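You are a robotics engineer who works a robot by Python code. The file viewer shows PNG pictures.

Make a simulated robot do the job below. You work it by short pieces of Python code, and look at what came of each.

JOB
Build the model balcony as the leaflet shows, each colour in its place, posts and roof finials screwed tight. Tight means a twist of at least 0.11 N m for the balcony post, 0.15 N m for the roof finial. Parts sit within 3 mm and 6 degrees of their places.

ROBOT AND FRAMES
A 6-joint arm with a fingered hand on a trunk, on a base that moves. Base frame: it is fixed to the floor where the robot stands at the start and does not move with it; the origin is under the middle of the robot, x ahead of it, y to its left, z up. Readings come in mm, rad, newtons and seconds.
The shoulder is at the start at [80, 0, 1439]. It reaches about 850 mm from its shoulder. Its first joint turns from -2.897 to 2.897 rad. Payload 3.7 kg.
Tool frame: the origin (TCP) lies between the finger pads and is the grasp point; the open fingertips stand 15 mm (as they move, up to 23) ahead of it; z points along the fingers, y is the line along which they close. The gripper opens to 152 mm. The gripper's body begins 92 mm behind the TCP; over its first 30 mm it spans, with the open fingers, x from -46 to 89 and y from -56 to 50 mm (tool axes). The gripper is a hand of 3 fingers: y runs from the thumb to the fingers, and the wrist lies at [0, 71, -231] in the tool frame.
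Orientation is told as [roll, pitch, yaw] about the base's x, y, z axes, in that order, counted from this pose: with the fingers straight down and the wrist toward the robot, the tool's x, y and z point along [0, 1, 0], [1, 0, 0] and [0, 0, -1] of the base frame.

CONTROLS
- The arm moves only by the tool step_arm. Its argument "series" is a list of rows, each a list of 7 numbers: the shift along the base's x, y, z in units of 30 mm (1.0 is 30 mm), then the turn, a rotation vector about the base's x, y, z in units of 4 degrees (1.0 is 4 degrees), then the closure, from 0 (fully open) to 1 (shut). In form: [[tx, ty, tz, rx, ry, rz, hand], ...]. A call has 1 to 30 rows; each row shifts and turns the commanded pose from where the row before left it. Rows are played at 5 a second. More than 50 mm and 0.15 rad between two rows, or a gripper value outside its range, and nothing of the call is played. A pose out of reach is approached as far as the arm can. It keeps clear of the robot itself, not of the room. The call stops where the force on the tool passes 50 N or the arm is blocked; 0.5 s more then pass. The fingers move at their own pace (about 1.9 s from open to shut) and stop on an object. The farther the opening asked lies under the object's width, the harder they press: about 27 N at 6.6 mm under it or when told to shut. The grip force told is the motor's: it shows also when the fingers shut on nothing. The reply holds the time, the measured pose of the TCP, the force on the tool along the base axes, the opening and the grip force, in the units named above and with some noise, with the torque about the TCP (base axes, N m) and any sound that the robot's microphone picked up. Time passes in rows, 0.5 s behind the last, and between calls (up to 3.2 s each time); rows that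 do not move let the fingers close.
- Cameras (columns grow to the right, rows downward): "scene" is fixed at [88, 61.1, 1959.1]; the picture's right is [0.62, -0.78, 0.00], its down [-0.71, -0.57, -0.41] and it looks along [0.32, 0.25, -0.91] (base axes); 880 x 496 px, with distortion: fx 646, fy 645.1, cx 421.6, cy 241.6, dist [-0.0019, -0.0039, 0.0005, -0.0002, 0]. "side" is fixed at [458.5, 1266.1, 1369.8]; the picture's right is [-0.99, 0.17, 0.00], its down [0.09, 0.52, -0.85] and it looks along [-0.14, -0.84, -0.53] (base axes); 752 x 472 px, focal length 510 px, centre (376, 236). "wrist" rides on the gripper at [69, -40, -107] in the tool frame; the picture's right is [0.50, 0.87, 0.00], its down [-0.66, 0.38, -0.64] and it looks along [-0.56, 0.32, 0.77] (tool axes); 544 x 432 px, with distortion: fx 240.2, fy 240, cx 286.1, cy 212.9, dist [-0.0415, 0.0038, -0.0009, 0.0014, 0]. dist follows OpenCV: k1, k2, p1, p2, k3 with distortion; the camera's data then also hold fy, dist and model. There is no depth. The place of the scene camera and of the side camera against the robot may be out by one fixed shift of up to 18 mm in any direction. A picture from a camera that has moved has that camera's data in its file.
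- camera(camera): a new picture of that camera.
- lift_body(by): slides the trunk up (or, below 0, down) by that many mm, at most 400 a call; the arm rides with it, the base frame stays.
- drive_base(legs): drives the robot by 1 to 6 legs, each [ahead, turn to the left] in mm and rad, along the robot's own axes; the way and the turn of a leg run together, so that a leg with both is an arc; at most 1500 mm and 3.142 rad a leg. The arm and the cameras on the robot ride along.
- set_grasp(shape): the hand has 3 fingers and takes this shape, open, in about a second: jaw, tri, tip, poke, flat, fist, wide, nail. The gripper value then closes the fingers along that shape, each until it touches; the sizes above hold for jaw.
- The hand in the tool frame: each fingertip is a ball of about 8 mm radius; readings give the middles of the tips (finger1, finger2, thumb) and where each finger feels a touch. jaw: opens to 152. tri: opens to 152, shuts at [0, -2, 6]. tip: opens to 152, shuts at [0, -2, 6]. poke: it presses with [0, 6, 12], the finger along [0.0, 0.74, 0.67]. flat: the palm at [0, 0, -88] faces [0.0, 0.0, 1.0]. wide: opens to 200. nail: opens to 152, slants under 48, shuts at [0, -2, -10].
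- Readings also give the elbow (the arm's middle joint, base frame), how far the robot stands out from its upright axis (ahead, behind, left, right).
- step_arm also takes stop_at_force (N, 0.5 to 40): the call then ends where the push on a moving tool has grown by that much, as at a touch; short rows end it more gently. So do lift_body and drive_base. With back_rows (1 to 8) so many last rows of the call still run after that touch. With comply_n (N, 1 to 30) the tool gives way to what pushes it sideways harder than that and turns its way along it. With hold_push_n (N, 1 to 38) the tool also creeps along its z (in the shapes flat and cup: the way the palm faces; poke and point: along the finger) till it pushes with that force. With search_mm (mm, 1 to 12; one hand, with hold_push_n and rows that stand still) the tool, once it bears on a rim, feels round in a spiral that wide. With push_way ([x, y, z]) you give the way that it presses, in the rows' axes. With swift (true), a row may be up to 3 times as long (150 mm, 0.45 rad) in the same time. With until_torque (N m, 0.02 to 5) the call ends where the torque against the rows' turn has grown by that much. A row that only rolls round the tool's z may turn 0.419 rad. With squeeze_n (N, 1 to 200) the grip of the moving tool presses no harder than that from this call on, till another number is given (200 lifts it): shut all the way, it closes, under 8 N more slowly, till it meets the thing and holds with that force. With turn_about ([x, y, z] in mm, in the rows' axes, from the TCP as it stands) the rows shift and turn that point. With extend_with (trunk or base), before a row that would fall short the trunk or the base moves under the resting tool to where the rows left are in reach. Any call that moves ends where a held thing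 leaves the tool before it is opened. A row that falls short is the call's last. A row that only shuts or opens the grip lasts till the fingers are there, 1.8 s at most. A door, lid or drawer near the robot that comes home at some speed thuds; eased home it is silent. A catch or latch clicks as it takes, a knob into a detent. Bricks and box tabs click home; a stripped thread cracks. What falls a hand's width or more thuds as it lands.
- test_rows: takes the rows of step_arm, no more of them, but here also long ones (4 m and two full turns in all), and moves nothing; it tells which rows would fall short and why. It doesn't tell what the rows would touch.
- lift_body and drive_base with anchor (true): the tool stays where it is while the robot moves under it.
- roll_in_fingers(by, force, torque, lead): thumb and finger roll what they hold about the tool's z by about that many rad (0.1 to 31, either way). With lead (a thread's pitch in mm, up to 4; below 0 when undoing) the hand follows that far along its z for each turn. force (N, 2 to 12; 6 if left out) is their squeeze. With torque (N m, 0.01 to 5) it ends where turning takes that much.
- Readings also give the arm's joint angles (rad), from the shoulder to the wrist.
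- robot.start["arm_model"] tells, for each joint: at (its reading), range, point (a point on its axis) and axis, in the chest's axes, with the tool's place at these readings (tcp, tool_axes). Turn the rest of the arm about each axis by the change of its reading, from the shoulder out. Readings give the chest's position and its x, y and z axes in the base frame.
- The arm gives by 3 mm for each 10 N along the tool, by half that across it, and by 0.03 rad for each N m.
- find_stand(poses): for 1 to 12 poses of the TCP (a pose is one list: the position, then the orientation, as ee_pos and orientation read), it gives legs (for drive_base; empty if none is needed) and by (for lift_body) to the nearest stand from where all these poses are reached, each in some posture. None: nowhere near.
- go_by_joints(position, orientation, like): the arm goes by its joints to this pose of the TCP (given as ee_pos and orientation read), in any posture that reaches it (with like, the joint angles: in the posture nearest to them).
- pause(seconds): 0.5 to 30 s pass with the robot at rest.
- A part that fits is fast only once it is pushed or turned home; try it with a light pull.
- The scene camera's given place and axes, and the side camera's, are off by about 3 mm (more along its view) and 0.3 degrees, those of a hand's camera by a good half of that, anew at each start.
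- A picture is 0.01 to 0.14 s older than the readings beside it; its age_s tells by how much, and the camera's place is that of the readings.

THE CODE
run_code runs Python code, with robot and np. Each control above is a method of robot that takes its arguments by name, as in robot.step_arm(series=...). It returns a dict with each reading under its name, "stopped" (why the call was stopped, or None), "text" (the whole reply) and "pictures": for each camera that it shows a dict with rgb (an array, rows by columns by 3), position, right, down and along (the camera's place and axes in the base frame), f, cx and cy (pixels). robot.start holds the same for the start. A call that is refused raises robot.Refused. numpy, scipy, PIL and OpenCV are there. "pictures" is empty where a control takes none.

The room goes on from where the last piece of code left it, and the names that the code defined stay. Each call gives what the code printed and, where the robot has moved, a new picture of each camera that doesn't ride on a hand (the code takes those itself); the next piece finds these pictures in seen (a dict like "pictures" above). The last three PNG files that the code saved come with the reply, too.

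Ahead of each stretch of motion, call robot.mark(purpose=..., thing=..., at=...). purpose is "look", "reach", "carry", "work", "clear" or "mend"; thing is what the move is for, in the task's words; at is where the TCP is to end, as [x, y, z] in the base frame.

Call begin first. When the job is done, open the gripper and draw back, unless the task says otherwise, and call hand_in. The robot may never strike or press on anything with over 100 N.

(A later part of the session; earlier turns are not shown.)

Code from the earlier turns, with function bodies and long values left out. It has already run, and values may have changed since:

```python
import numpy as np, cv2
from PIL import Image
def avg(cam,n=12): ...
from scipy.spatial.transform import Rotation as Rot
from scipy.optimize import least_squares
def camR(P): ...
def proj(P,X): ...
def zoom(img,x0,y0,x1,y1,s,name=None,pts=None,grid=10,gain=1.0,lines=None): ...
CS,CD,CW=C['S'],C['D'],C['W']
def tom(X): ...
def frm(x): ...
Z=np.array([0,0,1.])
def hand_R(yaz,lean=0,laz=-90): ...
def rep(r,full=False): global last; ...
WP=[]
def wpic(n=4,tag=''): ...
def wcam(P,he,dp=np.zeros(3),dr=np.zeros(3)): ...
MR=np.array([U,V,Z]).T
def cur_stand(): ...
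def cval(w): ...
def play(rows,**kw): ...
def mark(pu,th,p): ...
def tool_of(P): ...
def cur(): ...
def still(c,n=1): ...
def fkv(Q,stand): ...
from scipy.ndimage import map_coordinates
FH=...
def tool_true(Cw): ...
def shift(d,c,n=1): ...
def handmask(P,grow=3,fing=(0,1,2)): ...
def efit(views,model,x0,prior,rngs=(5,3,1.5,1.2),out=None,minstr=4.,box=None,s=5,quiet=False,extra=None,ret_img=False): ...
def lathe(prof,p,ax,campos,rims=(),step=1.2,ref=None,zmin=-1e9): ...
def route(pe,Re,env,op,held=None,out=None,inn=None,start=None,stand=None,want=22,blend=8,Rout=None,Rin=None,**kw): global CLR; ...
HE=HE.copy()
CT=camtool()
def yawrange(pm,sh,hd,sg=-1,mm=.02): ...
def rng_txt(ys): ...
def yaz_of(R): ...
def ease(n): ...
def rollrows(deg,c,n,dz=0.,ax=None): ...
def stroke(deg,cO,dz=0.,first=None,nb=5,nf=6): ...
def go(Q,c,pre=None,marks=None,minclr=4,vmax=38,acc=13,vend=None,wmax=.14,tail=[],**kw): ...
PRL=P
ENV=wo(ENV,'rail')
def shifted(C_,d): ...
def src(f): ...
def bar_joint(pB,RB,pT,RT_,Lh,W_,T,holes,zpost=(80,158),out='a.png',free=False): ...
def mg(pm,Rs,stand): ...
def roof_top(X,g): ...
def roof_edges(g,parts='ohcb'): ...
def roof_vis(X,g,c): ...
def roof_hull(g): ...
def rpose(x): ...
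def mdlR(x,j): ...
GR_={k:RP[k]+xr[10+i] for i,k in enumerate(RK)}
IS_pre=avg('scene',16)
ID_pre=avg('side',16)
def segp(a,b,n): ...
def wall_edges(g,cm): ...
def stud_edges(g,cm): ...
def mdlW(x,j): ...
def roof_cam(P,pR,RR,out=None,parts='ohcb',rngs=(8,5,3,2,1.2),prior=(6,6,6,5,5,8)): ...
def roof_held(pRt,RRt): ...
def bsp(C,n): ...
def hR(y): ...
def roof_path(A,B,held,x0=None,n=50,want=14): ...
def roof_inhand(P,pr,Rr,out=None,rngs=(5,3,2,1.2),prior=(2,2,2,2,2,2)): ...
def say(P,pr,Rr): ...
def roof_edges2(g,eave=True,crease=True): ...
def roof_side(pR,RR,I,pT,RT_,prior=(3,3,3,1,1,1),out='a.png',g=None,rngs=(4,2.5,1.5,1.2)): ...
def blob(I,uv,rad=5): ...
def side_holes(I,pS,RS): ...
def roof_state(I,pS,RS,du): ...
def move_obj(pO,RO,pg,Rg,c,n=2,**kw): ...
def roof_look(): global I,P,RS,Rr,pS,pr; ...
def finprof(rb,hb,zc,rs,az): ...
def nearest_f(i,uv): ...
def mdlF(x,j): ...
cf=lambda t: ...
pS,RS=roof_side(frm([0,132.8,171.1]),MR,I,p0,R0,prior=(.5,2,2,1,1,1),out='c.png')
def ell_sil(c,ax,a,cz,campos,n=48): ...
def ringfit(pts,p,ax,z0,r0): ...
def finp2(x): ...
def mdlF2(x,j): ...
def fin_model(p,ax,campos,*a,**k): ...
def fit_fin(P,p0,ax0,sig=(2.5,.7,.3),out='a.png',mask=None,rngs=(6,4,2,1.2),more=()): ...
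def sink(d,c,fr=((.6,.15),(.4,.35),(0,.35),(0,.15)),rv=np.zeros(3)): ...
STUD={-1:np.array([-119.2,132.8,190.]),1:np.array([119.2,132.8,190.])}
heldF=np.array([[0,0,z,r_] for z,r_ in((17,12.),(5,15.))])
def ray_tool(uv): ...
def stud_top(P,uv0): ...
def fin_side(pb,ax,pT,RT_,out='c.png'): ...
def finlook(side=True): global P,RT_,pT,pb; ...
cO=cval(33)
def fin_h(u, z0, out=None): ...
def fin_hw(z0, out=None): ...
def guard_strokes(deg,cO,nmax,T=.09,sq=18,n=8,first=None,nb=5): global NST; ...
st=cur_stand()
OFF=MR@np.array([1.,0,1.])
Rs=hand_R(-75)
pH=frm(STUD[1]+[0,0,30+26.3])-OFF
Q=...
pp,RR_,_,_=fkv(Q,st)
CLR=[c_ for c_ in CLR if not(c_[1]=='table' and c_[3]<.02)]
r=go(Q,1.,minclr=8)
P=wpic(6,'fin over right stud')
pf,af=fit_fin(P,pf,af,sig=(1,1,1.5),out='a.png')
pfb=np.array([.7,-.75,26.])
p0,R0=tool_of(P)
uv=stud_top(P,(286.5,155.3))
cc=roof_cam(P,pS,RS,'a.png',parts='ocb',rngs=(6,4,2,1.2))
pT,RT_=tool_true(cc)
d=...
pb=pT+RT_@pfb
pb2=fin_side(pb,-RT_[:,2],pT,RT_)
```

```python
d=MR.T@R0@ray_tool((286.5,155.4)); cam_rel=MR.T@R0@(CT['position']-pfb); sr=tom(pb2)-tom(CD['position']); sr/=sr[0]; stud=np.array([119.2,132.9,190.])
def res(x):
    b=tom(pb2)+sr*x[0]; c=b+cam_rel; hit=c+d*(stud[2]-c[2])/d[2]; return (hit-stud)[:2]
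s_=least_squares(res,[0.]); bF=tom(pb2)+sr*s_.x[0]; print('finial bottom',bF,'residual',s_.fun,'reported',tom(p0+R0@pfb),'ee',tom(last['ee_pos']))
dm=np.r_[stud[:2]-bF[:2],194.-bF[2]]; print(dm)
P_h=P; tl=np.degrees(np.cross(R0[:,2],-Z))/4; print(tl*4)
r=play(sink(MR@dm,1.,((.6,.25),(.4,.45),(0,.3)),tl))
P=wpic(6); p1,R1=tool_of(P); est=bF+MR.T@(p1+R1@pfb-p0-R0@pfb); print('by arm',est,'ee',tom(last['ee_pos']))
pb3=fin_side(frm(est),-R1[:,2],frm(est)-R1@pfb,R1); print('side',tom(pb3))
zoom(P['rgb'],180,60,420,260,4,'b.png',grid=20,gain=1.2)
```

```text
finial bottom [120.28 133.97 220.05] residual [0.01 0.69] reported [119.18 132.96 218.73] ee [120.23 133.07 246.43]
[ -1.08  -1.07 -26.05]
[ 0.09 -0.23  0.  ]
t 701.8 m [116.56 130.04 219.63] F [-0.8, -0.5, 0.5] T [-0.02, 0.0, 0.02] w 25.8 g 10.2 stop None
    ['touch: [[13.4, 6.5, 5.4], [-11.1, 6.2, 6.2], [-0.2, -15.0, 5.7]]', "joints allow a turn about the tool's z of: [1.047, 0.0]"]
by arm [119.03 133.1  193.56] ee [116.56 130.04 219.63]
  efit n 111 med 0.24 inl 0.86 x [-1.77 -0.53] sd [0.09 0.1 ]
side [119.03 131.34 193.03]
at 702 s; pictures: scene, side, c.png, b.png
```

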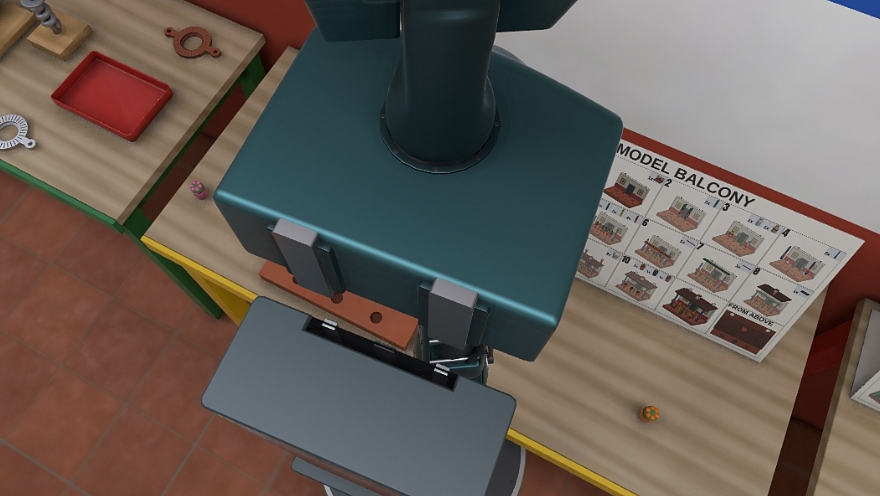

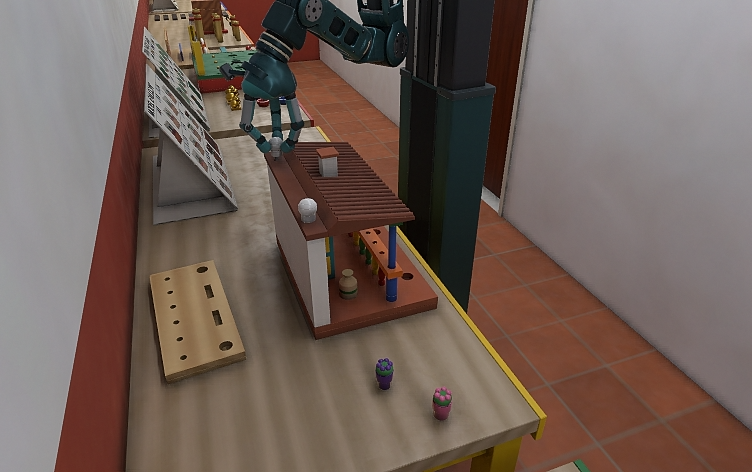

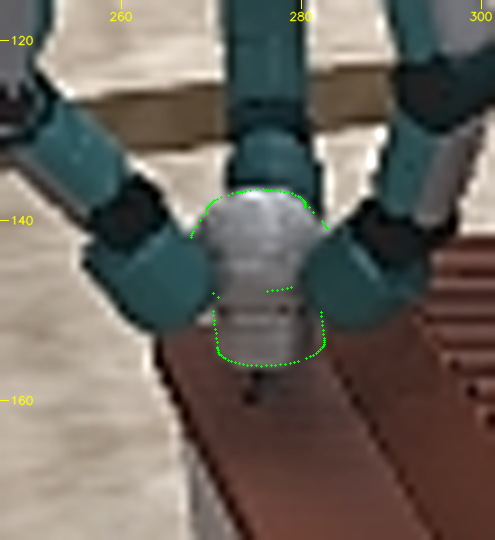

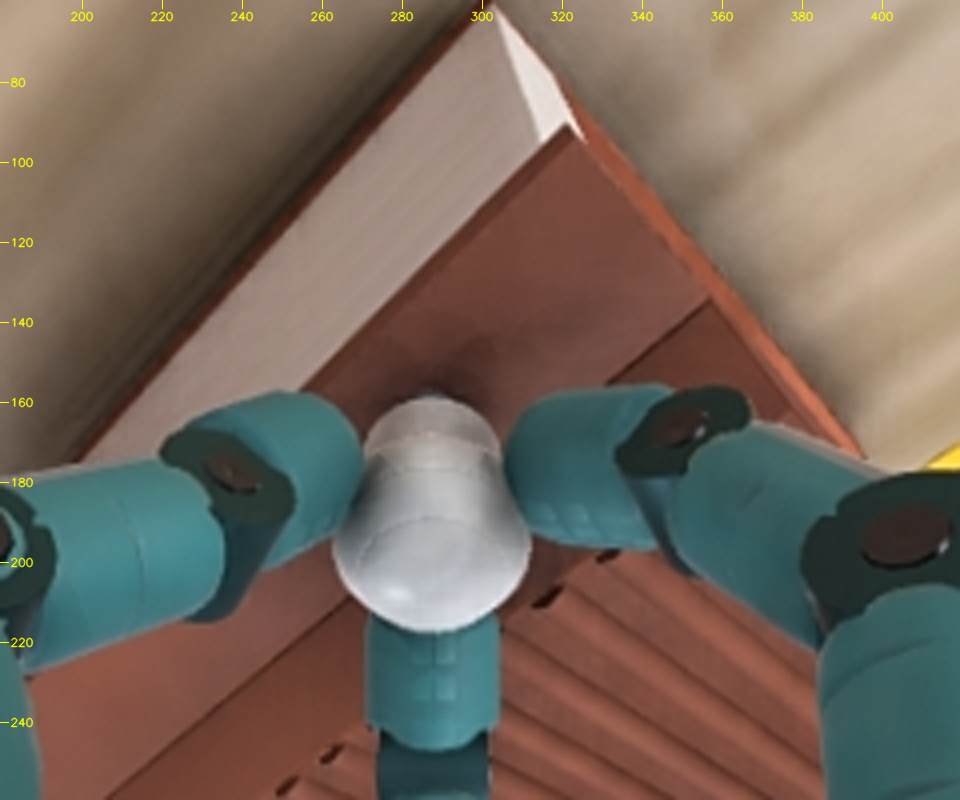

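```python
def cam_at(pT,RT_):
    c=dict(CT); c['position']=pT+RT_@CT['position']
    for k in('right','down','along'): c[k]=RT_@CT[k]
    return c
def undist_rays(uv):
    K=np.array([[CT['f'],0,CT['cx']],[0,CT.get('fy',CT['f']),CT['cy']],[0,0,1]]); n=cv2.undistortPoints(np.float64(uv)[:,None],K,np.array(CT['dist'],float))[:,0]; return np.c_[n,np.ones(len(n))]@camR(CT)
def hp(P): g_=np.log(P['f32'].astype(np.float32).mean(2)+8); return cv2.GaussianBlur(g_,(0,0),.9)-cv2.GaussianBlur(g_,(0,0),4)
def roof_track(Pa,pa,Ra,Pb,pb_,Rb,pR=None,RR=None):
    pR=pS if pR is None else pR; RR=RS if RR is None else RR
    A_,B_=hp(Pa),hp(Pb); gm=np.hypot(*np.gradient(A_)); ma=handmask(Pa,9); mb=handmask(Pb,9)
    for m_ in(ma,mb): cv2.circle(m_,(288,185),42,1,-1)
    yy,xx=np.nonzero((gm>.006)&(ma==0)); uv=np.c_[xx,yy].astype(float); d=undist_rays(uv)@Ra.T@RR; c=RR.T@(pa+Ra@CT['position']-pR); z=np.full(len(uv),12.)
    for _ in range(12):
        X=c+d*((z-c[2])/d[:,2])[:,None]; z=.5*z+.5*np.interp(X[:,1],[-GR_['e'],-GR_['r'],-GR_['s'],GR_['b']],[GR_['t2']+1.5,GR_['h']+1,GR_['t'],GR_['t']])
    ok=(abs(X[:,0])<GR_['Lh']-3)&(X[:,1]<GR_['b']+.8)&(X[:,1]>-70)&(abs(X[:,0])>45)&(d[:,2]<0); X=pR+X[ok]@RR.T; a=A_[yy[ok],xx[ok]]
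    u0=proj(cam_at(pb_,Rb),X); k=(u0[:,0]>8)&(u0[:,0]<535)&(u0[:,1]>8)&(u0[:,1]<423); k[k]&=mb[u0[k,1].astype(int),u0[k,0].astype(int)]==0; X,a=X[k],a[k]
    def pose(x): return pb_+MR@x[:3],Rot.from_rotvec(np.radians(x[3:6])).as_matrix()@Rb
    def res(x):
        u=proj(cam_at(*pose(x)),X); return np.r_[(map_coordinates(B_,[u[:,1],u[:,0]],order=1)*x[6]-a)/.05,x[3:6]/.08]
    best=min((least_squares(res,np.r_[s0,0,0,0,0,1.],loss='soft_l1',diff_step=None,x_scale=[1,1,1,.2,.2,.2,.1]) for s0 in([0,0],[-2,-2],[-2,0],[0,-2])),key=lambda s_:s_.cost)
    print('    track n',len(X),'x',best.x,'rms',np.sqrt(np.mean(best.fun**2))); return pose(best.x)
pTh=frm(bF)-R0@pfb
pT,RT_=roof_track(P_h,pTh,R0,P,frm(est)-R1@pfb,R1); print('finial bottom',tom(pT+RT_@pfb))
```

```text
track n 1133 x [-0.95 -1.65 -0.48  0.08 -0.35  0.24  0.96] rms 0.5391288771721254
finial bottom [118.07 131.62 193.08]
at 702 s; pictures: none, as the robot has not moved
```

```python
r=play(shift(MR@np.array([1.15,1.5,-.8]),1.))
def finlook2(d):
    global P,pT,RT_
    P=wpic(6); p1,R1=tool_of(P); pT,RT_=roof_track(P_h,pTh,R0h,P,pT+MR@np.array(d),R1); b=pT+RT_@pfb
    print('   finial bottom',tom(b),'side',tom(fin_side(b,-RT_[:,2],pT,RT_))); return tom(b)
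R0h=R0; b=finlook2([1.15,1.5,-.8])
e=np.array([119.2,133.1])-b[:2]; print(e)
if np.linalg.norm(e)<1.2:
    r=play(shift(MR@np.r_[e*.7,-.7],1.)+shift([0,0,-9],1.,6),stop_at_force=3.)
    b=finlook2([0,0,-5.5])
```

```text
t 702.5 m [120.7  133.38 218.53] F [0.1, -0.1, -0.1] T [0.0, -0.01, 0.01] w 25.9 g 9.8 stop None
    ['touch: [[13.5, 8.0, 4.0], [-11.3, 5.6, 5.6], [-0.5, -14.8, 4.2]]', "joints allow a turn about the tool's z of: [1.047, 0.0]"]
    track n 1099 x [ 0.3   0.34 -0.77  0.19 -0.11  0.07  0.91] rms 0.7118633042459497
  efit n 117 med 0.23 inl 0.74 x [0.07 0.69] sd [0.1  0.09]
   finial bottom [119.46 133.38 191.51] side [119.46 133.45 192.2 ]
[-0.26 -0.28]
t 704.4 m [117.87 131.5  212.93] F [-1.4, -0.2, 0.2] T [-0.01, 0.02, -0.02] w 25.9 g 10.4 stop stopped in row 7: the force on the tool changed by as much as was asked; the commanded pose now lies on the row's line, as far along as the tool got
    ['touch: [[12.6, 6.9, 4.8], [-11.5, 5.4, 6.4], [0.4, -15.6, 4.7]]', "joints allow a turn about the tool's z of: [1.047, 0.0]", "stopped in row 7: the force on the tool changed by as much as was asked; the commanded pose now lies on the row's line, as far along as the tool got"]
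    track n 922 x [-0.69 -0.44 -0.17  0.21 -0.09 -0.03  0.97] rms 0.6061870999567613
  efit n 114 med 0.21 inl 0.83 x [0.38 0.79] sd [0.11 0.09]
   finial bottom [118.77 132.91 185.84] side [118.77 133.28 186.62]
at 704 s; pictures: scene, side, c.png
```

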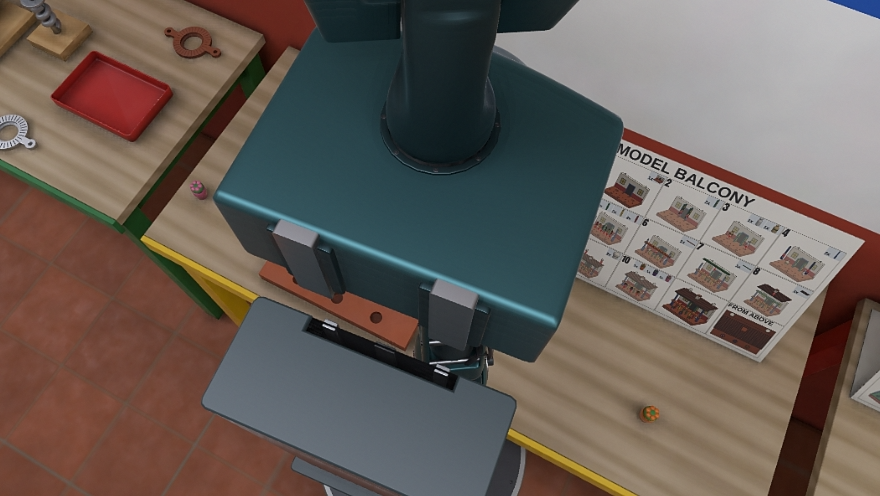

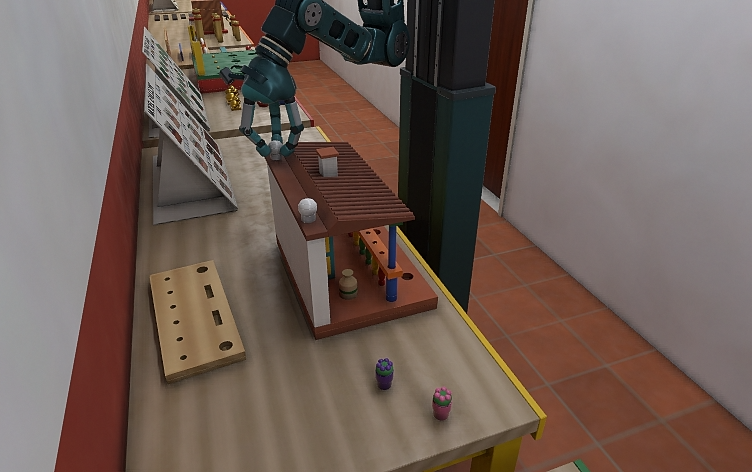

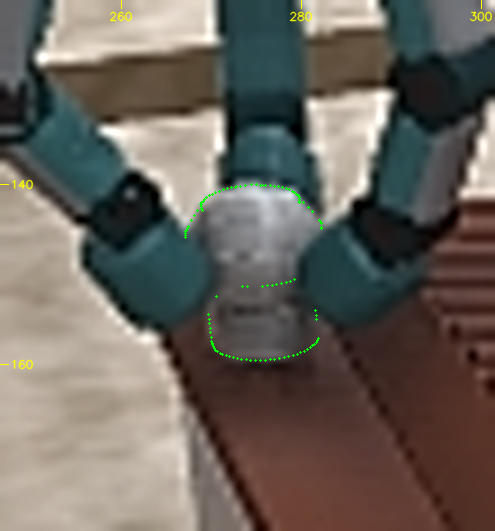

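```python
mark('work','roof finial',frm([119.2,132.8,208]))
print(robot.test_rows(series=rollrows(-60,1.,5)+rollrows(63,1.,4)+rollrows(-63,1.,5))['text'].split('\n')[0],ease(4)*63,ease(5)*63)
r=play(still(1.,2)+rollrows(-60,1.,6),hold_push_n=3.); NST=1
h,v_=fin_h(119.2,186.2); print(h,v_)
r=play(stroke(63,cO,first=MR@np.array([.2,0,.4]),nb=4,nf=5)+stroke(63,cO,nb=4,nf=5),squeeze_n=8); NST+=2
h,v_=fin_h(119.2,h-.3,'a.png'); print(h,v_,fin_hw(185,'b.png'))
```

```text
every row is in reach [11.81 19.69 19.69 11.81] [ 9. 15. 15. 15.  9.]
t 706.6 m [116.7  133.27 212.53] F [0.8, 0.6, 3.5] T [0.02, -0.01, 0.0] w 25.9 g 9.9 stop None
    ['touch: [[13.5, 7.3, 5.8], [-10.6, 5.8, 6.3], [0.0, -15.1, 4.8]]', "joints allow a turn about the tool's z of: [0.0, -1.047]"]
186.16968337448162 132.86119122216456
t 715.0 m [118.45 133.33 211.33] F [2.3, 0.8, 0.4] T [-0.03, -0.02, 0.05] w 25.0 g 8.3 stop None
    ['touch: [[12.7, 7.0, 6.2], [-11.9, 7.3, 5.7], [0.3, -14.5, 5.8]]', "joints allow a turn about the tool's z of: [0.0, -1.047]"]
  efit n 88 med 0.12 inl 0.98 x [ 0.08 -0.38  1.07 -0.18  0.31] sd [0.07 0.11 0.15 0.17 0.16]
185.51368314271966 132.906139696916 (array([119.06, 133.47, 186.07]), array([ 0.49, -0.14, 24.74]))
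at 715 s; pictures: scene, side, a.png, b.png
```

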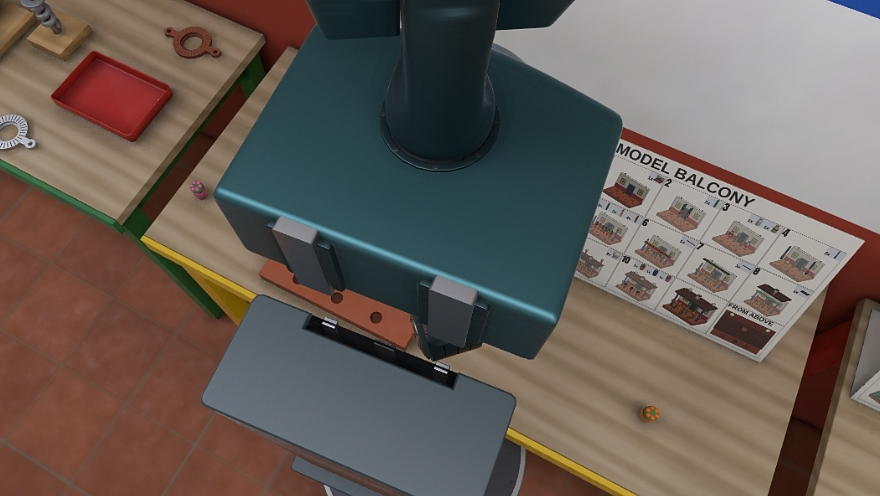

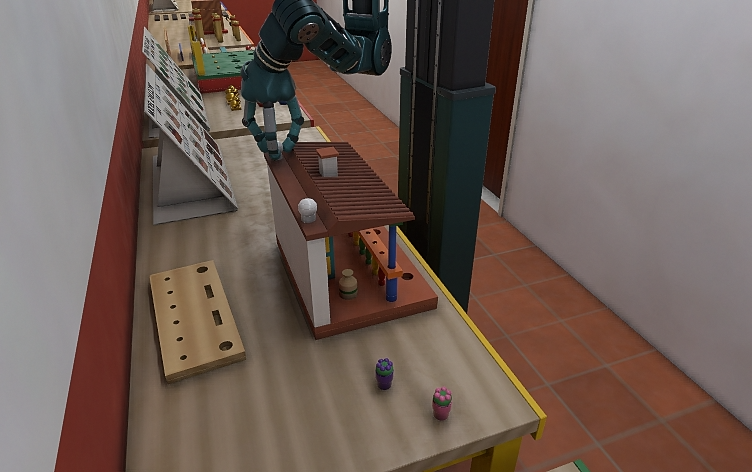

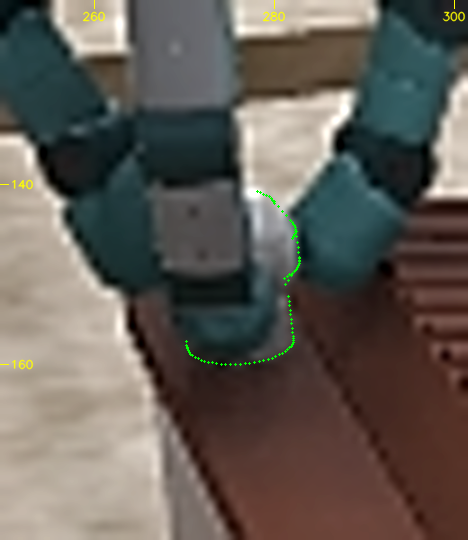

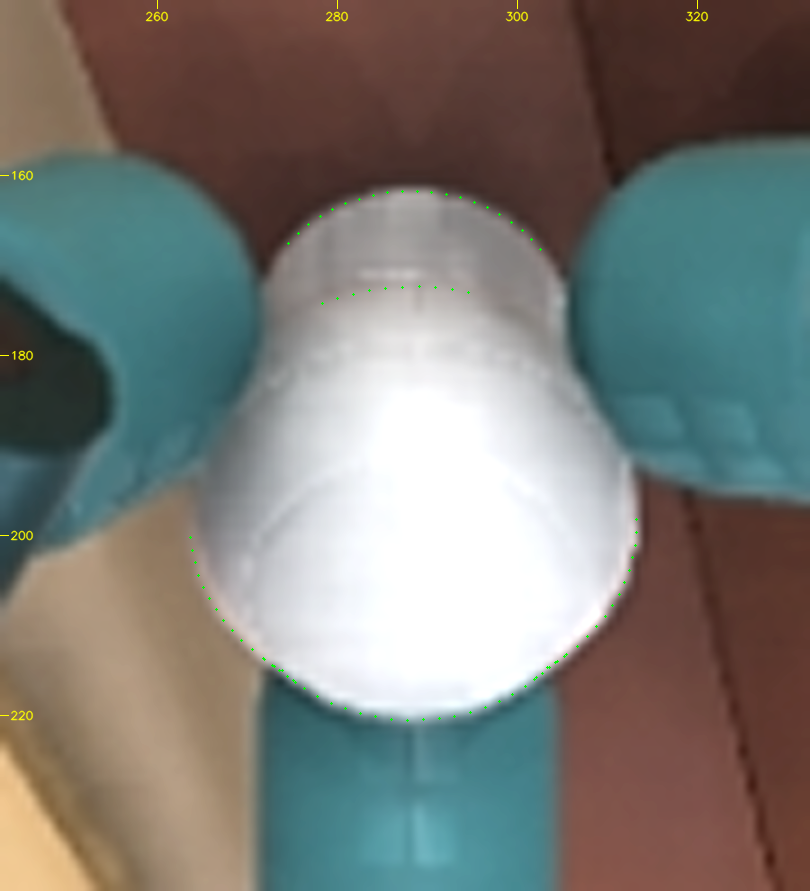

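```python
for k in range(9):
    r=play(stroke(63,cO,first=MR@np.array([0,0,.5]) if k==0 else None,nb=4,nf=5)+stroke(63,cO,nb=4,nf=5)); NST+=2
    h,v_=fin_h(119.2,h-.3); print('      strokes',NST,'side h %.2f'%h)
    if r['stopped'] or r['ft_torque'][2]>.075 or h<182.: break
```

```text
t 722.7 m [118.45 133.33 211.73] F [2.0, 0.8, 0.4] T [-0.01, -0.02, 0.05] w 22.8 g 5.6 stop None
    ['touch: [[12.7, 7.7, 6.2], [-11.1, 6.8, 6.4], [1.1, -13.7, 5.4]]', "joints allow a turn about the tool's z of: [0.0, -1.047]"]
      strokes 5 side h 185.15
t 730.9 m [118.96 133.32 211.73] F [0.1, -2.2, 0.5] T [-0.02, -0.02, -0.01] w 25.2 g 8.0 stop None
    ['touch: [[11.9, 7.5, 6.1], [-12.0, 6.1, 5.0], [0.4, -13.3, 5.1]]', "joints allow a turn about the tool's z of: [0.0, -1.047]"]
      strokes 7 side h 184.35
t 739.0 m [117.64 132.88 212.13] F [1.7, -1.0, -0.5] T [0.02, 0.01, 0.05] w 25.1 g 7.2 stop None
    ['touch: [[12.0, 8.2, 5.8], [-11.8, 7.2, 5.7], [0.8, -14.4, 5.3]]', "joints allow a turn about the tool's z of: [0.0, -1.047]"]
      strokes 9 side h 184.36
t 747.3 m [117.27 133.05 211.83] F [2.9, -1.3, 0.8] T [0.01, 0.0, 0.0] w 23.9 g 6.4 stop None
    ['touch: [[13.0, 6.5, 6.6], [-12.4, 5.8, 6.2], [0.5, -13.9, 6.4]]', "joints allow a turn about the tool's z of: [0.0, -1.047]"]
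      strokes 11 side h 183.91
t 755.4 m [118.16 134.92 211.83] F [1.7, -2.3, -0.3] T [-0.05, 0.0, 0.01] w 24.4 g 8.3 stop None
    ['touch: [[12.7, 7.7, 6.8], [-11.9, 6.2, 6.5], [-0.1, -14.0, 5.5]]', "joints allow a turn about the tool's z of: [0.0, -1.047]"]
      strokes 13 side h 183.68
t 762.9 m [117.92 134.76 211.83] F [-1.1, 0.2, -0.1] T [0.03, -0.02, -0.01] w 22.6 g 5.3 stop None
    ['touch: [[13.4, 7.0, 6.0], [-10.5, 7.0, 5.9], [-0.3, -14.3, 6.1]]', "joints allow a turn about the tool's z of: [0.0, -1.047]"]
      strokes 15 side h 183.43
t 770.6 m [118.37 134.46 211.43] F [1.0, 0.9, 0.3] T [0.02, -0.03, 0.02] w 23.5 g 6.3 stop None
    ['touch: [[12.4, 6.7, 6.3], [-11.4, 6.9, 5.5], [1.4, -13.7, 6.3]]', "joints allow a turn about the tool's z of: [0.0, -1.047]"]
      strokes 17 side h 183.14
t 778.6 m [118.23 132.76 211.53] F [2.4, -0.8, 0.0] T [-0.05, 0.03, 0.03] w 24.0 g 7.7 stop None
    ['touch: [[12.1, 7.0, 6.1], [-12.2, 7.4, 6.0], [0.1, -13.9, 5.9]]', "joints allow a turn about the tool's z of: [0.0, -1.047]"]
      strokes 19 side h 182.58
t 786.0 m [119.92 133.54 210.93] F [-0.3, -2.5, -0.7] T [-0.02, 0.0, 0.01] w 24.0 g 7.6 stop None
    ['touch: [[11.1, 6.5, 5.9], [-13.0, 6.4, 6.1], [-0.5, -13.8, 6.0]]', "joints allow a turn about the tool's z of: [0.0, -1.047]"]
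      strokes 21 side h 182.40
at 786 s; pictures: scene, side
```

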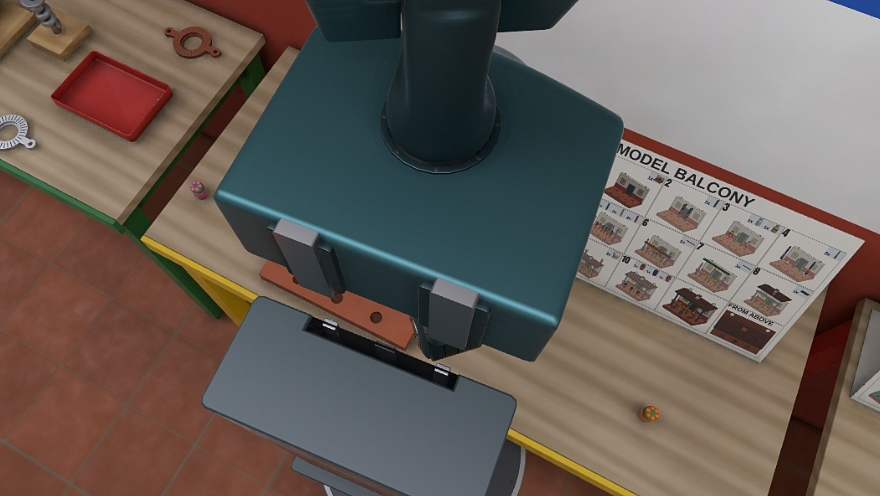

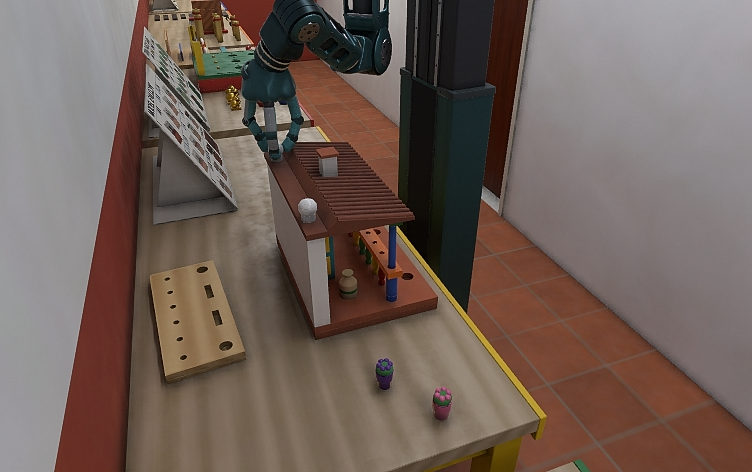

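```python
r,d=guard_strokes(63,cO,6,T=.11,sq=24,n=10,nb=4)
print(fin_h(119.2,182,'a.png'))
```

```text
t 789.1 m [118.33 133.25 210.53] F [0.4, 0.2, -0.3] T [-0.06, 0.01, 0.0] w 22.7 g 17.0 stop None
    ['touch: [[12.3, 6.4, 6.0], [-12.5, 8.5, 6.2], [-0.2, -12.7, 5.8]]', "joints allow a turn about the tool's z of: [1.047, 0.0]"]
t 791.6 m [118.9  133.54 210.43] F [1.2, 0.5, 0.3] T [-0.01, 0.0, 0.02] w 23.2 g 16.8 stop None
    ['touch: [[13.1, 7.2, 6.5], [-12.1, 7.6, 6.5], [1.6, -12.8, 5.2]]', "joints allow a turn about the tool's z of: [0.0, -1.047]"]
   stroke 22 turned -62.6
t 794.9 m [118.85 131.81 211.43] F [-1.1, 0.3, -0.1] T [-0.01, -0.03, 0.01] w 25.8 g 16.9 stop None
    ['touch: [[13.0, 6.7, 5.1], [-10.9, 6.4, 5.9], [-0.7, -15.5, 5.2]]', "joints allow a turn about the tool's z of: [1.047, 0.0]"]
t 797.4 m [117.55 133.92 211.13] F [0.2, 3.4, 0.5] T [0.01, -0.05, 0.01] w 25.6 g 20.1 stop None
    ['touch: [[13.2, 6.3, 5.0], [-12.5, 5.8, 5.0], [0.2, -13.9, 5.0]]', "joints allow a turn about the tool's z of: [0.0, -1.047]"]
   stroke 23 turned -63.0
t 800.3 m [117.78 134.07 211.43] F [-0.4, 0.3, 0.2] T [0.01, 0.04, -0.02] w 24.3 g 17.4 stop None
    ['touch: [[12.1, 6.6, 4.7], [-11.8, 7.4, 5.7], [1.2, -13.3, 5.3]]', "joints allow a turn about the tool's z of: [1.047, 0.0]"]
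t 802.8 m [117.74 134.39 212.33] F [-0.2, -0.3, 0.2] T [0.01, 0.01, 0.03] w 25.1 g 21.7 stop None
    ['touch: [[12.7, 7.1, 5.0], [-12.0, 7.1, 6.2], [0.9, -14.3, 5.4]]', "joints allow a turn about the tool's z of: [0.0, -1.047]"]
   stroke 24 turned -63.0
t 806.3 m [118.04 134.33 211.83] F [2.3, 1.3, -0.2] T [0.03, -0.03, 0.01] w 23.9 g 23.8 stop None
    ['touch: [[12.6, 7.3, 4.9], [-12.3, 6.8, 5.3], [0.4, -12.9, 6.0]]', "joints allow a turn about the tool's z of: [1.047, 0.0]"]
t 807.9 m [118.17 134.5  211.63] F [3.2, 1.6, 0.4] T [0.05, -0.01, 0.0] w 23.9 g 24.1 stop stopped in row 5: the torque grew by the amount asked; the commanded pose is now the measured one
    ['touch: [[12.8, 7.7, 4.8], [-12.3, 7.5, 4.8], [0.0, -12.8, 6.3]]', "joints allow a turn about the tool's z of: [0.698, -0.349]", 'stopped in row 5: the torque grew by the amount asked; the commanded pose is now the measured one']
   stroke 25 turned -25.6
(np.float64(181.9904125515127), np.float64(132.7464655129367))
at 808 s; pictures: scene, side, a.png
```

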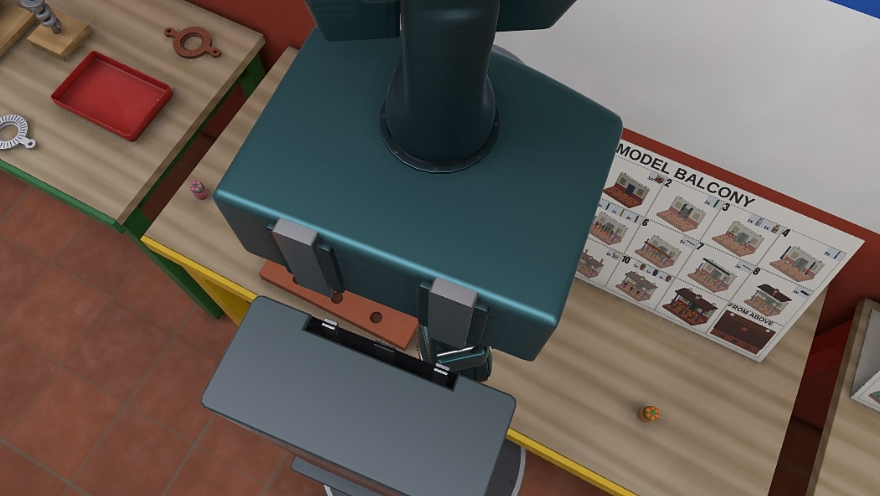

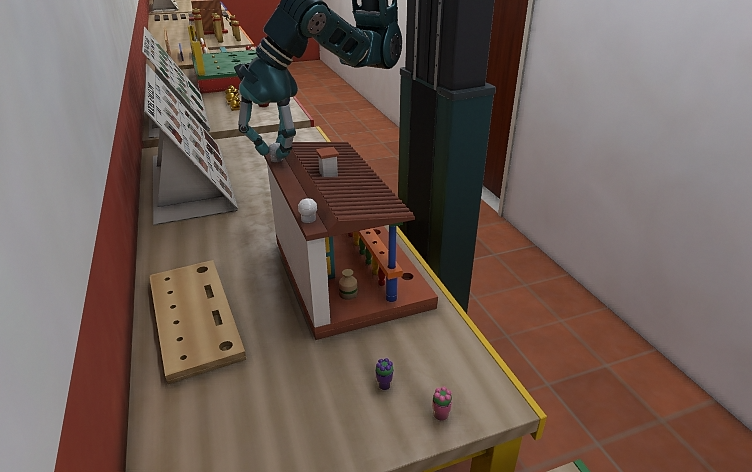

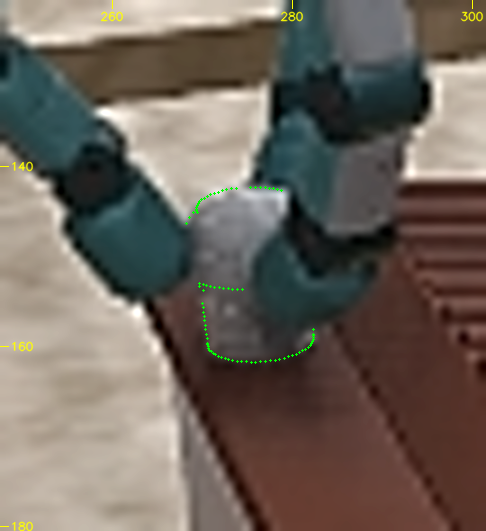

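```python
o0=r['orientation'][2]
r=play([[0,0,0,0,0,-3/4,1.]]*12,until_torque=.24)
print('turned',np.degrees((r['orientation'][2]-o0+np.pi)%(2*np.pi)-np.pi),yaz_of(cur()[1]))
```

```text
t 810.5 m [118.45 134.86 210.23] F [1.4, 0.5, -0.3] T [0.0, 0.0, 0.12] w 23.9 g 23.5 stop stopped in row 6: the torque grew by the amount asked; the commanded pose is now the measured one
    ['touch: [[13.1, 7.0, 5.8], [-11.3, 9.0, 5.4], [0.6, -13.0, 6.6]]', "joints allow a turn about the tool's z of: [0.349, -0.698]", 'stopped in row 6: the torque grew by the amount asked; the commanded pose is now the measured one']
turned -14.792928433678982 -112.43144046557313
at 810 s; pictures: scene, side
```

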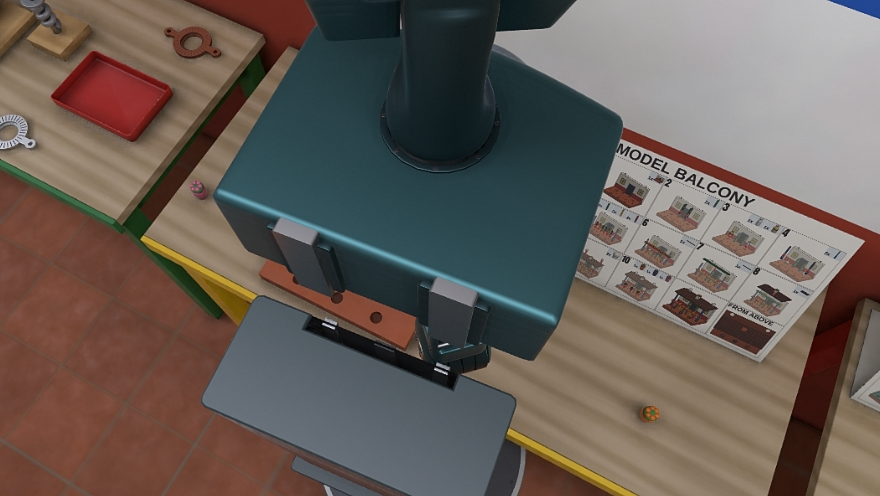

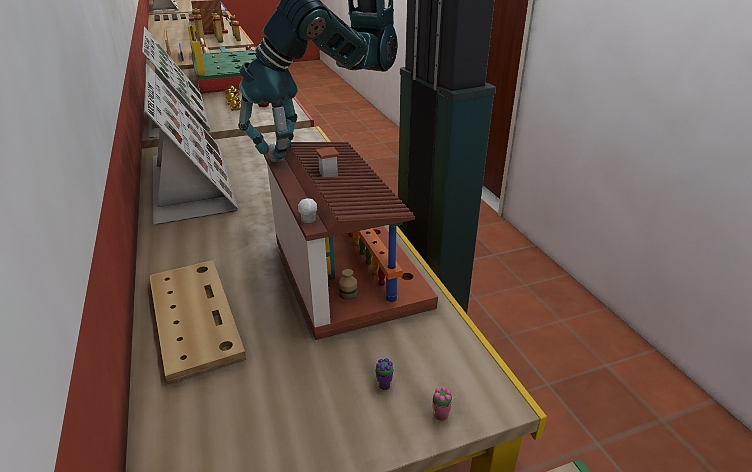

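```python
r=play([[0,0,0,0,0,-2/4,1.]]*2+still(1.,1))
print(yaz_of(cur()[1]))
```

```text
t 811.2 m [118.45 134.86 210.23] F [2.5, 1.2, 1.2] T [0.01, 0.01, 0.3] w 23.9 g 24.0 stop None
    ['touch: [[13.4, 7.3, 5.0], [-11.1, 8.0, 4.7], [-0.3, -13.2, 5.4]]', "joints allow a turn about the tool's z of: [0.349, -0.698]"]
-116.237998763644
at 811 s; pictures: scene, side
```

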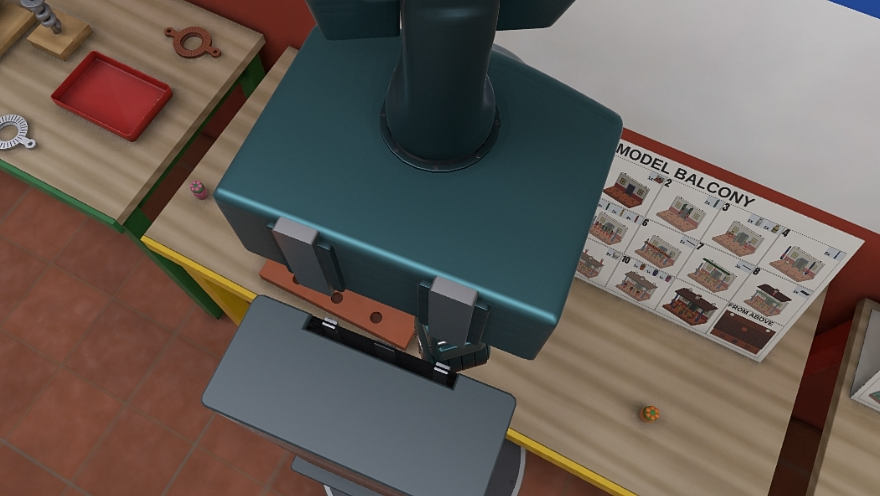

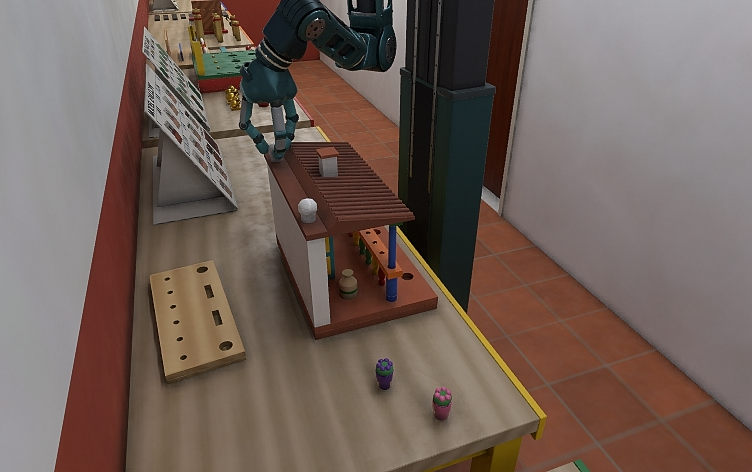

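```python
ENV['FinR']=('c',(119.2,132.8),14.2,180,216); ID_now=avg('side',12)
POTS=dict(pink=np.array([-368.3,20.]),purple=np.array([-289.3,75.1]),orange=np.array([598.5,11.]))
ims=[zoom(ID_now['rgb'],425,382,461,424,12,None,grid=10,gain=1.5),zoom(ID_now['rgb'],367,353,403,395,12,None,grid=10,gain=1.5),zoom(PRL['rgb'],380,38,456,101,8,None,grid=10)]
Image.fromarray(np.hstack(ims)).save('a.png')
cands=[]
for i,p in enumerate(WP):
    cam=wcam(p,HE)
    for k,f in POTS.items():
        X=frm([*f,-5]); d=(X-cam['position'])@cam['along']; uv=proj(cam,X)[0]
        if d>60 and 25<uv[0]<519 and 25<uv[1]<330 and np.hypot(*(camR(cam)@(X-cam['position']))[:2])<1.5*d:
            el=float((cam['position']-X)[2]/np.linalg.norm(X-cam['position'])); cands.append((round(d*(.5+el)),i,uv.round(),round(el,2),k))
cands.sort(key=lambda c:c[0]); ims=[]; used=[]
for d,i,uv,el,k in cands:
    if any(abs(i-j)<2 and k==k2 for j,k2 in used): continue
    hm=handmask(WP[i])
    if hm[int(uv[1])-6:int(uv[1])+7,int(uv[0])-6:int(uv[0])+7].any(): continue
    used.append((i,k)); x0,y0=int(np.clip(uv[0]-35,0,474)),int(np.clip(uv[1]-35,0,362)); ims.append(zoom(WP[i]['rgb'],x0,y0,x0+70,y0+70,6,None,grid=20,gain=1.2)); print(d,i,uv,el,k)
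    if len(ims)==8: break
while len(ims)<8: ims.append(ims[0]*0)
Image.fromarray(np.vstack([np.hstack(ims[:4]),np.hstack(ims[4:])])).save('b.png')
```

```text
230 111 [487.  59.] 0.8 orange
236 108 [417.  70.] 0.89 orange
281 37 [116. 161.] 0.72 purple
292 15 [255. 258.] 0.76 orange
302 62 [511. 232.] 0.34 purple
316 129 [516. 173.] 0.62 pink
322 71 [364. 282.] 0.38 pink
322 129 [461. 142.] 0.75 purple
at 811 s; pictures: a.png, b.png
```

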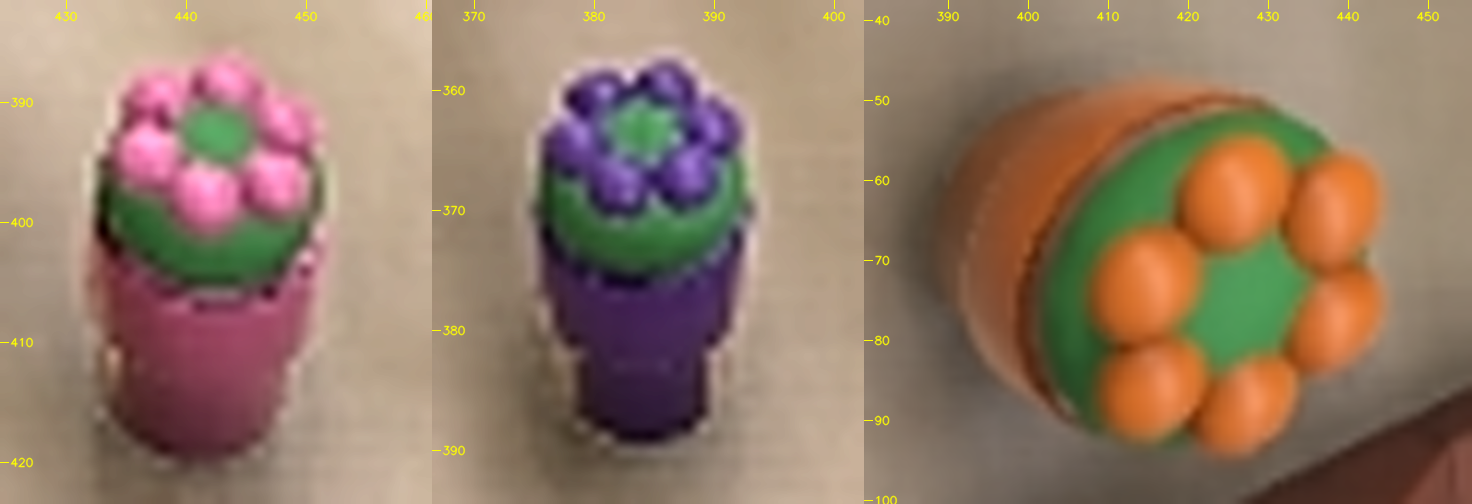

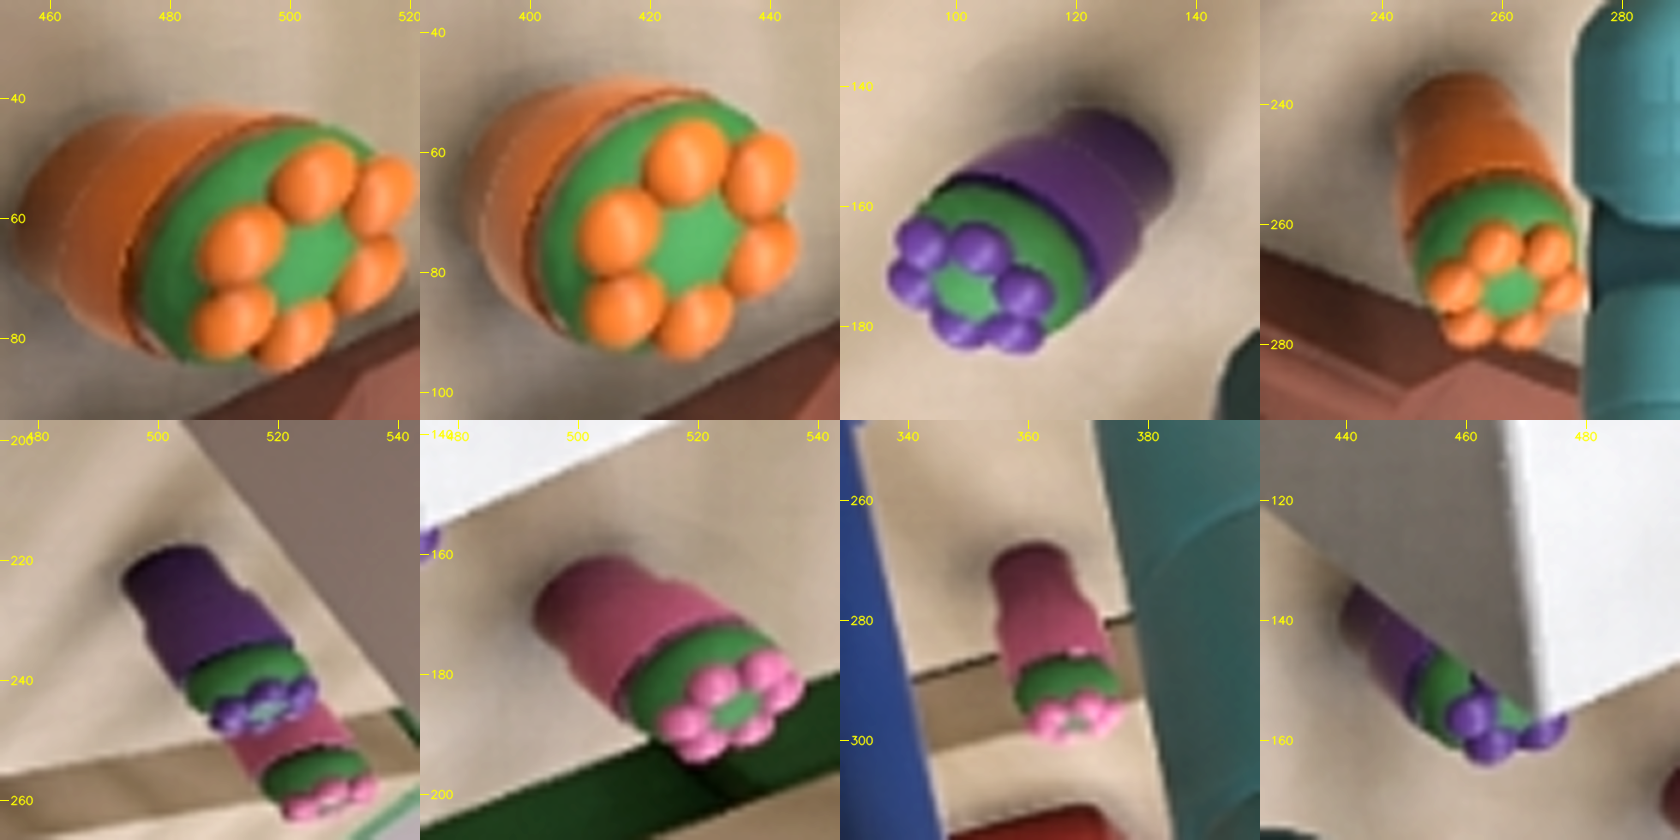

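```python
def potp(x): return [(0,10+x[0]),(12+x[1],10+x[2]),(19+x[3],13+x[4]),(31+x[5],13.5+x[6]),(31.2+x[5],11.),(36+x[7],13+x[8]),(41+x[7],11+x[8])]
REFP=potp(np.zeros(9)); PK=list(POTS)
vp=[(ID_now['f32'],None,CD,0),(ID_now['f32'],None,CD,1),(IS_pre['f32'],None,CS,2),(ID_pre['f32'],None,CD,2)]
ISn=avg('scene',10); vp.append((ISn['f32'],None,CS,0)); nf_=len(vp)
for i,k in((111,2),(108,2),(37,1),(15,2),(62,1),(129,0),(71,0)): vp.append((WP[i]['f32'],handmask(WP[i],2),wcam(WP[i],HE),k))
def mdlP(x,j):
    img,m,cam,k=vp[j]
    if j>=nf_: cam=shifted(cam,x[16+2*(j-nf_):18+2*(j-nf_)])
    Pn,Tn,vis=lathe(potp(x[7:16]),frm([*(POTS[PK[k]]+x[2*k:2*k+2]),-27.8+x[6]]),Z,cam['position'],(0,2,3),1.3,ref=REFP)
    def v2():
        v=vis(); z=tom(Pn)[:,2]+27.8-x[6]; uv=proj(cam,Pn); hull=cv2.convexHull(np.float32(uv[(z>15)&(z<34)])); on=np.array([cv2.pointPolygonTest(hull,(float(a),float(b)),True)<.25 for a,b in uv])
        rim=abs(z-31-x[12])<.05; return v&(z<39)&(on|rim)
    return Pn,Tn,cam,v2
xp=efit([(v[0],v[1]) for v in vp],mdlP,np.zeros(30),[1.5]*6+[.4]+[1,3,1,3,1,3,1,3,1]+[2]*14,(5,3,2,1.5,1.2),'a.png',2.5,s=5)
im=Image.open('a.png'); w,h=im.size; a_=np.array(im); w2=w//2; Image.fromarray(np.vstack([a_[:,:w2],a_[:,w2:2*w2]])).resize((1780,int(2*h*1780/w2))).save('a.png')
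POTP=potp(xp[7:16]); print(np.round(POTP,1)); print({k:POTS[k]+xp[2*i:2*i+2] for i,k in enumerate(PK)},FH)
```

```text
efit n 1448 med 0.21 inl 0.83 x [-0.47  0.15  0.03 -0.3  -0.32  0.97  1.6   0.68 -0.51  0.58 -5.07 -0.93 -0.51 -0.26 -0.48  0.01 -2.64  2.01 -0.77 -0.37 -1.48  1.17  2.13 -1.75 -2.06  0.49
 -2.98  2.54 -0.36  0.46] sd [0.08 0.06 0.12 0.08 0.09 0.08 0.12 0.04 0.2  0.09 0.11 0.04 0.09 0.03 0.3  0.12 0.15 0.14 0.15 0.15 0.15 0.1  0.09 0.12 0.09 0.1  0.08 0.09 0.06 0.08]
[[ 0.  10.7]
 [11.5 10.6]
 [13.9 12.1]
 [30.5 13.2]
 [30.7 11. ]
 [35.5 13. ]
 [40.5 11. ]]
{'pink': array([-368.77,   20.15]), 'purple': array([-289.27,   74.8 ]), 'orange': array([598.18,  11.97])} {'h0': [-89.66, 0, 4.9], 'h1': [-53.8, 0, 4.9], 'h2': [-17.93, 0, 4.9], 'h3': [17.93, 0, 4.9], 'h4': [53.8, 0, 4.9], 'h5': [89.66, 0, 4.9], 'p0': [-84.63, -52.8, 11.5], 'p1': [0, -52.8, 11.5], 'p2': [84.63, -52.8, 11.5], 'sackh': [-94.65, 66.8, 16.5], 'canh': [94.65, 66.8, np.float64(14.520885196423473)]}
at 811 s; pictures: a.png
```

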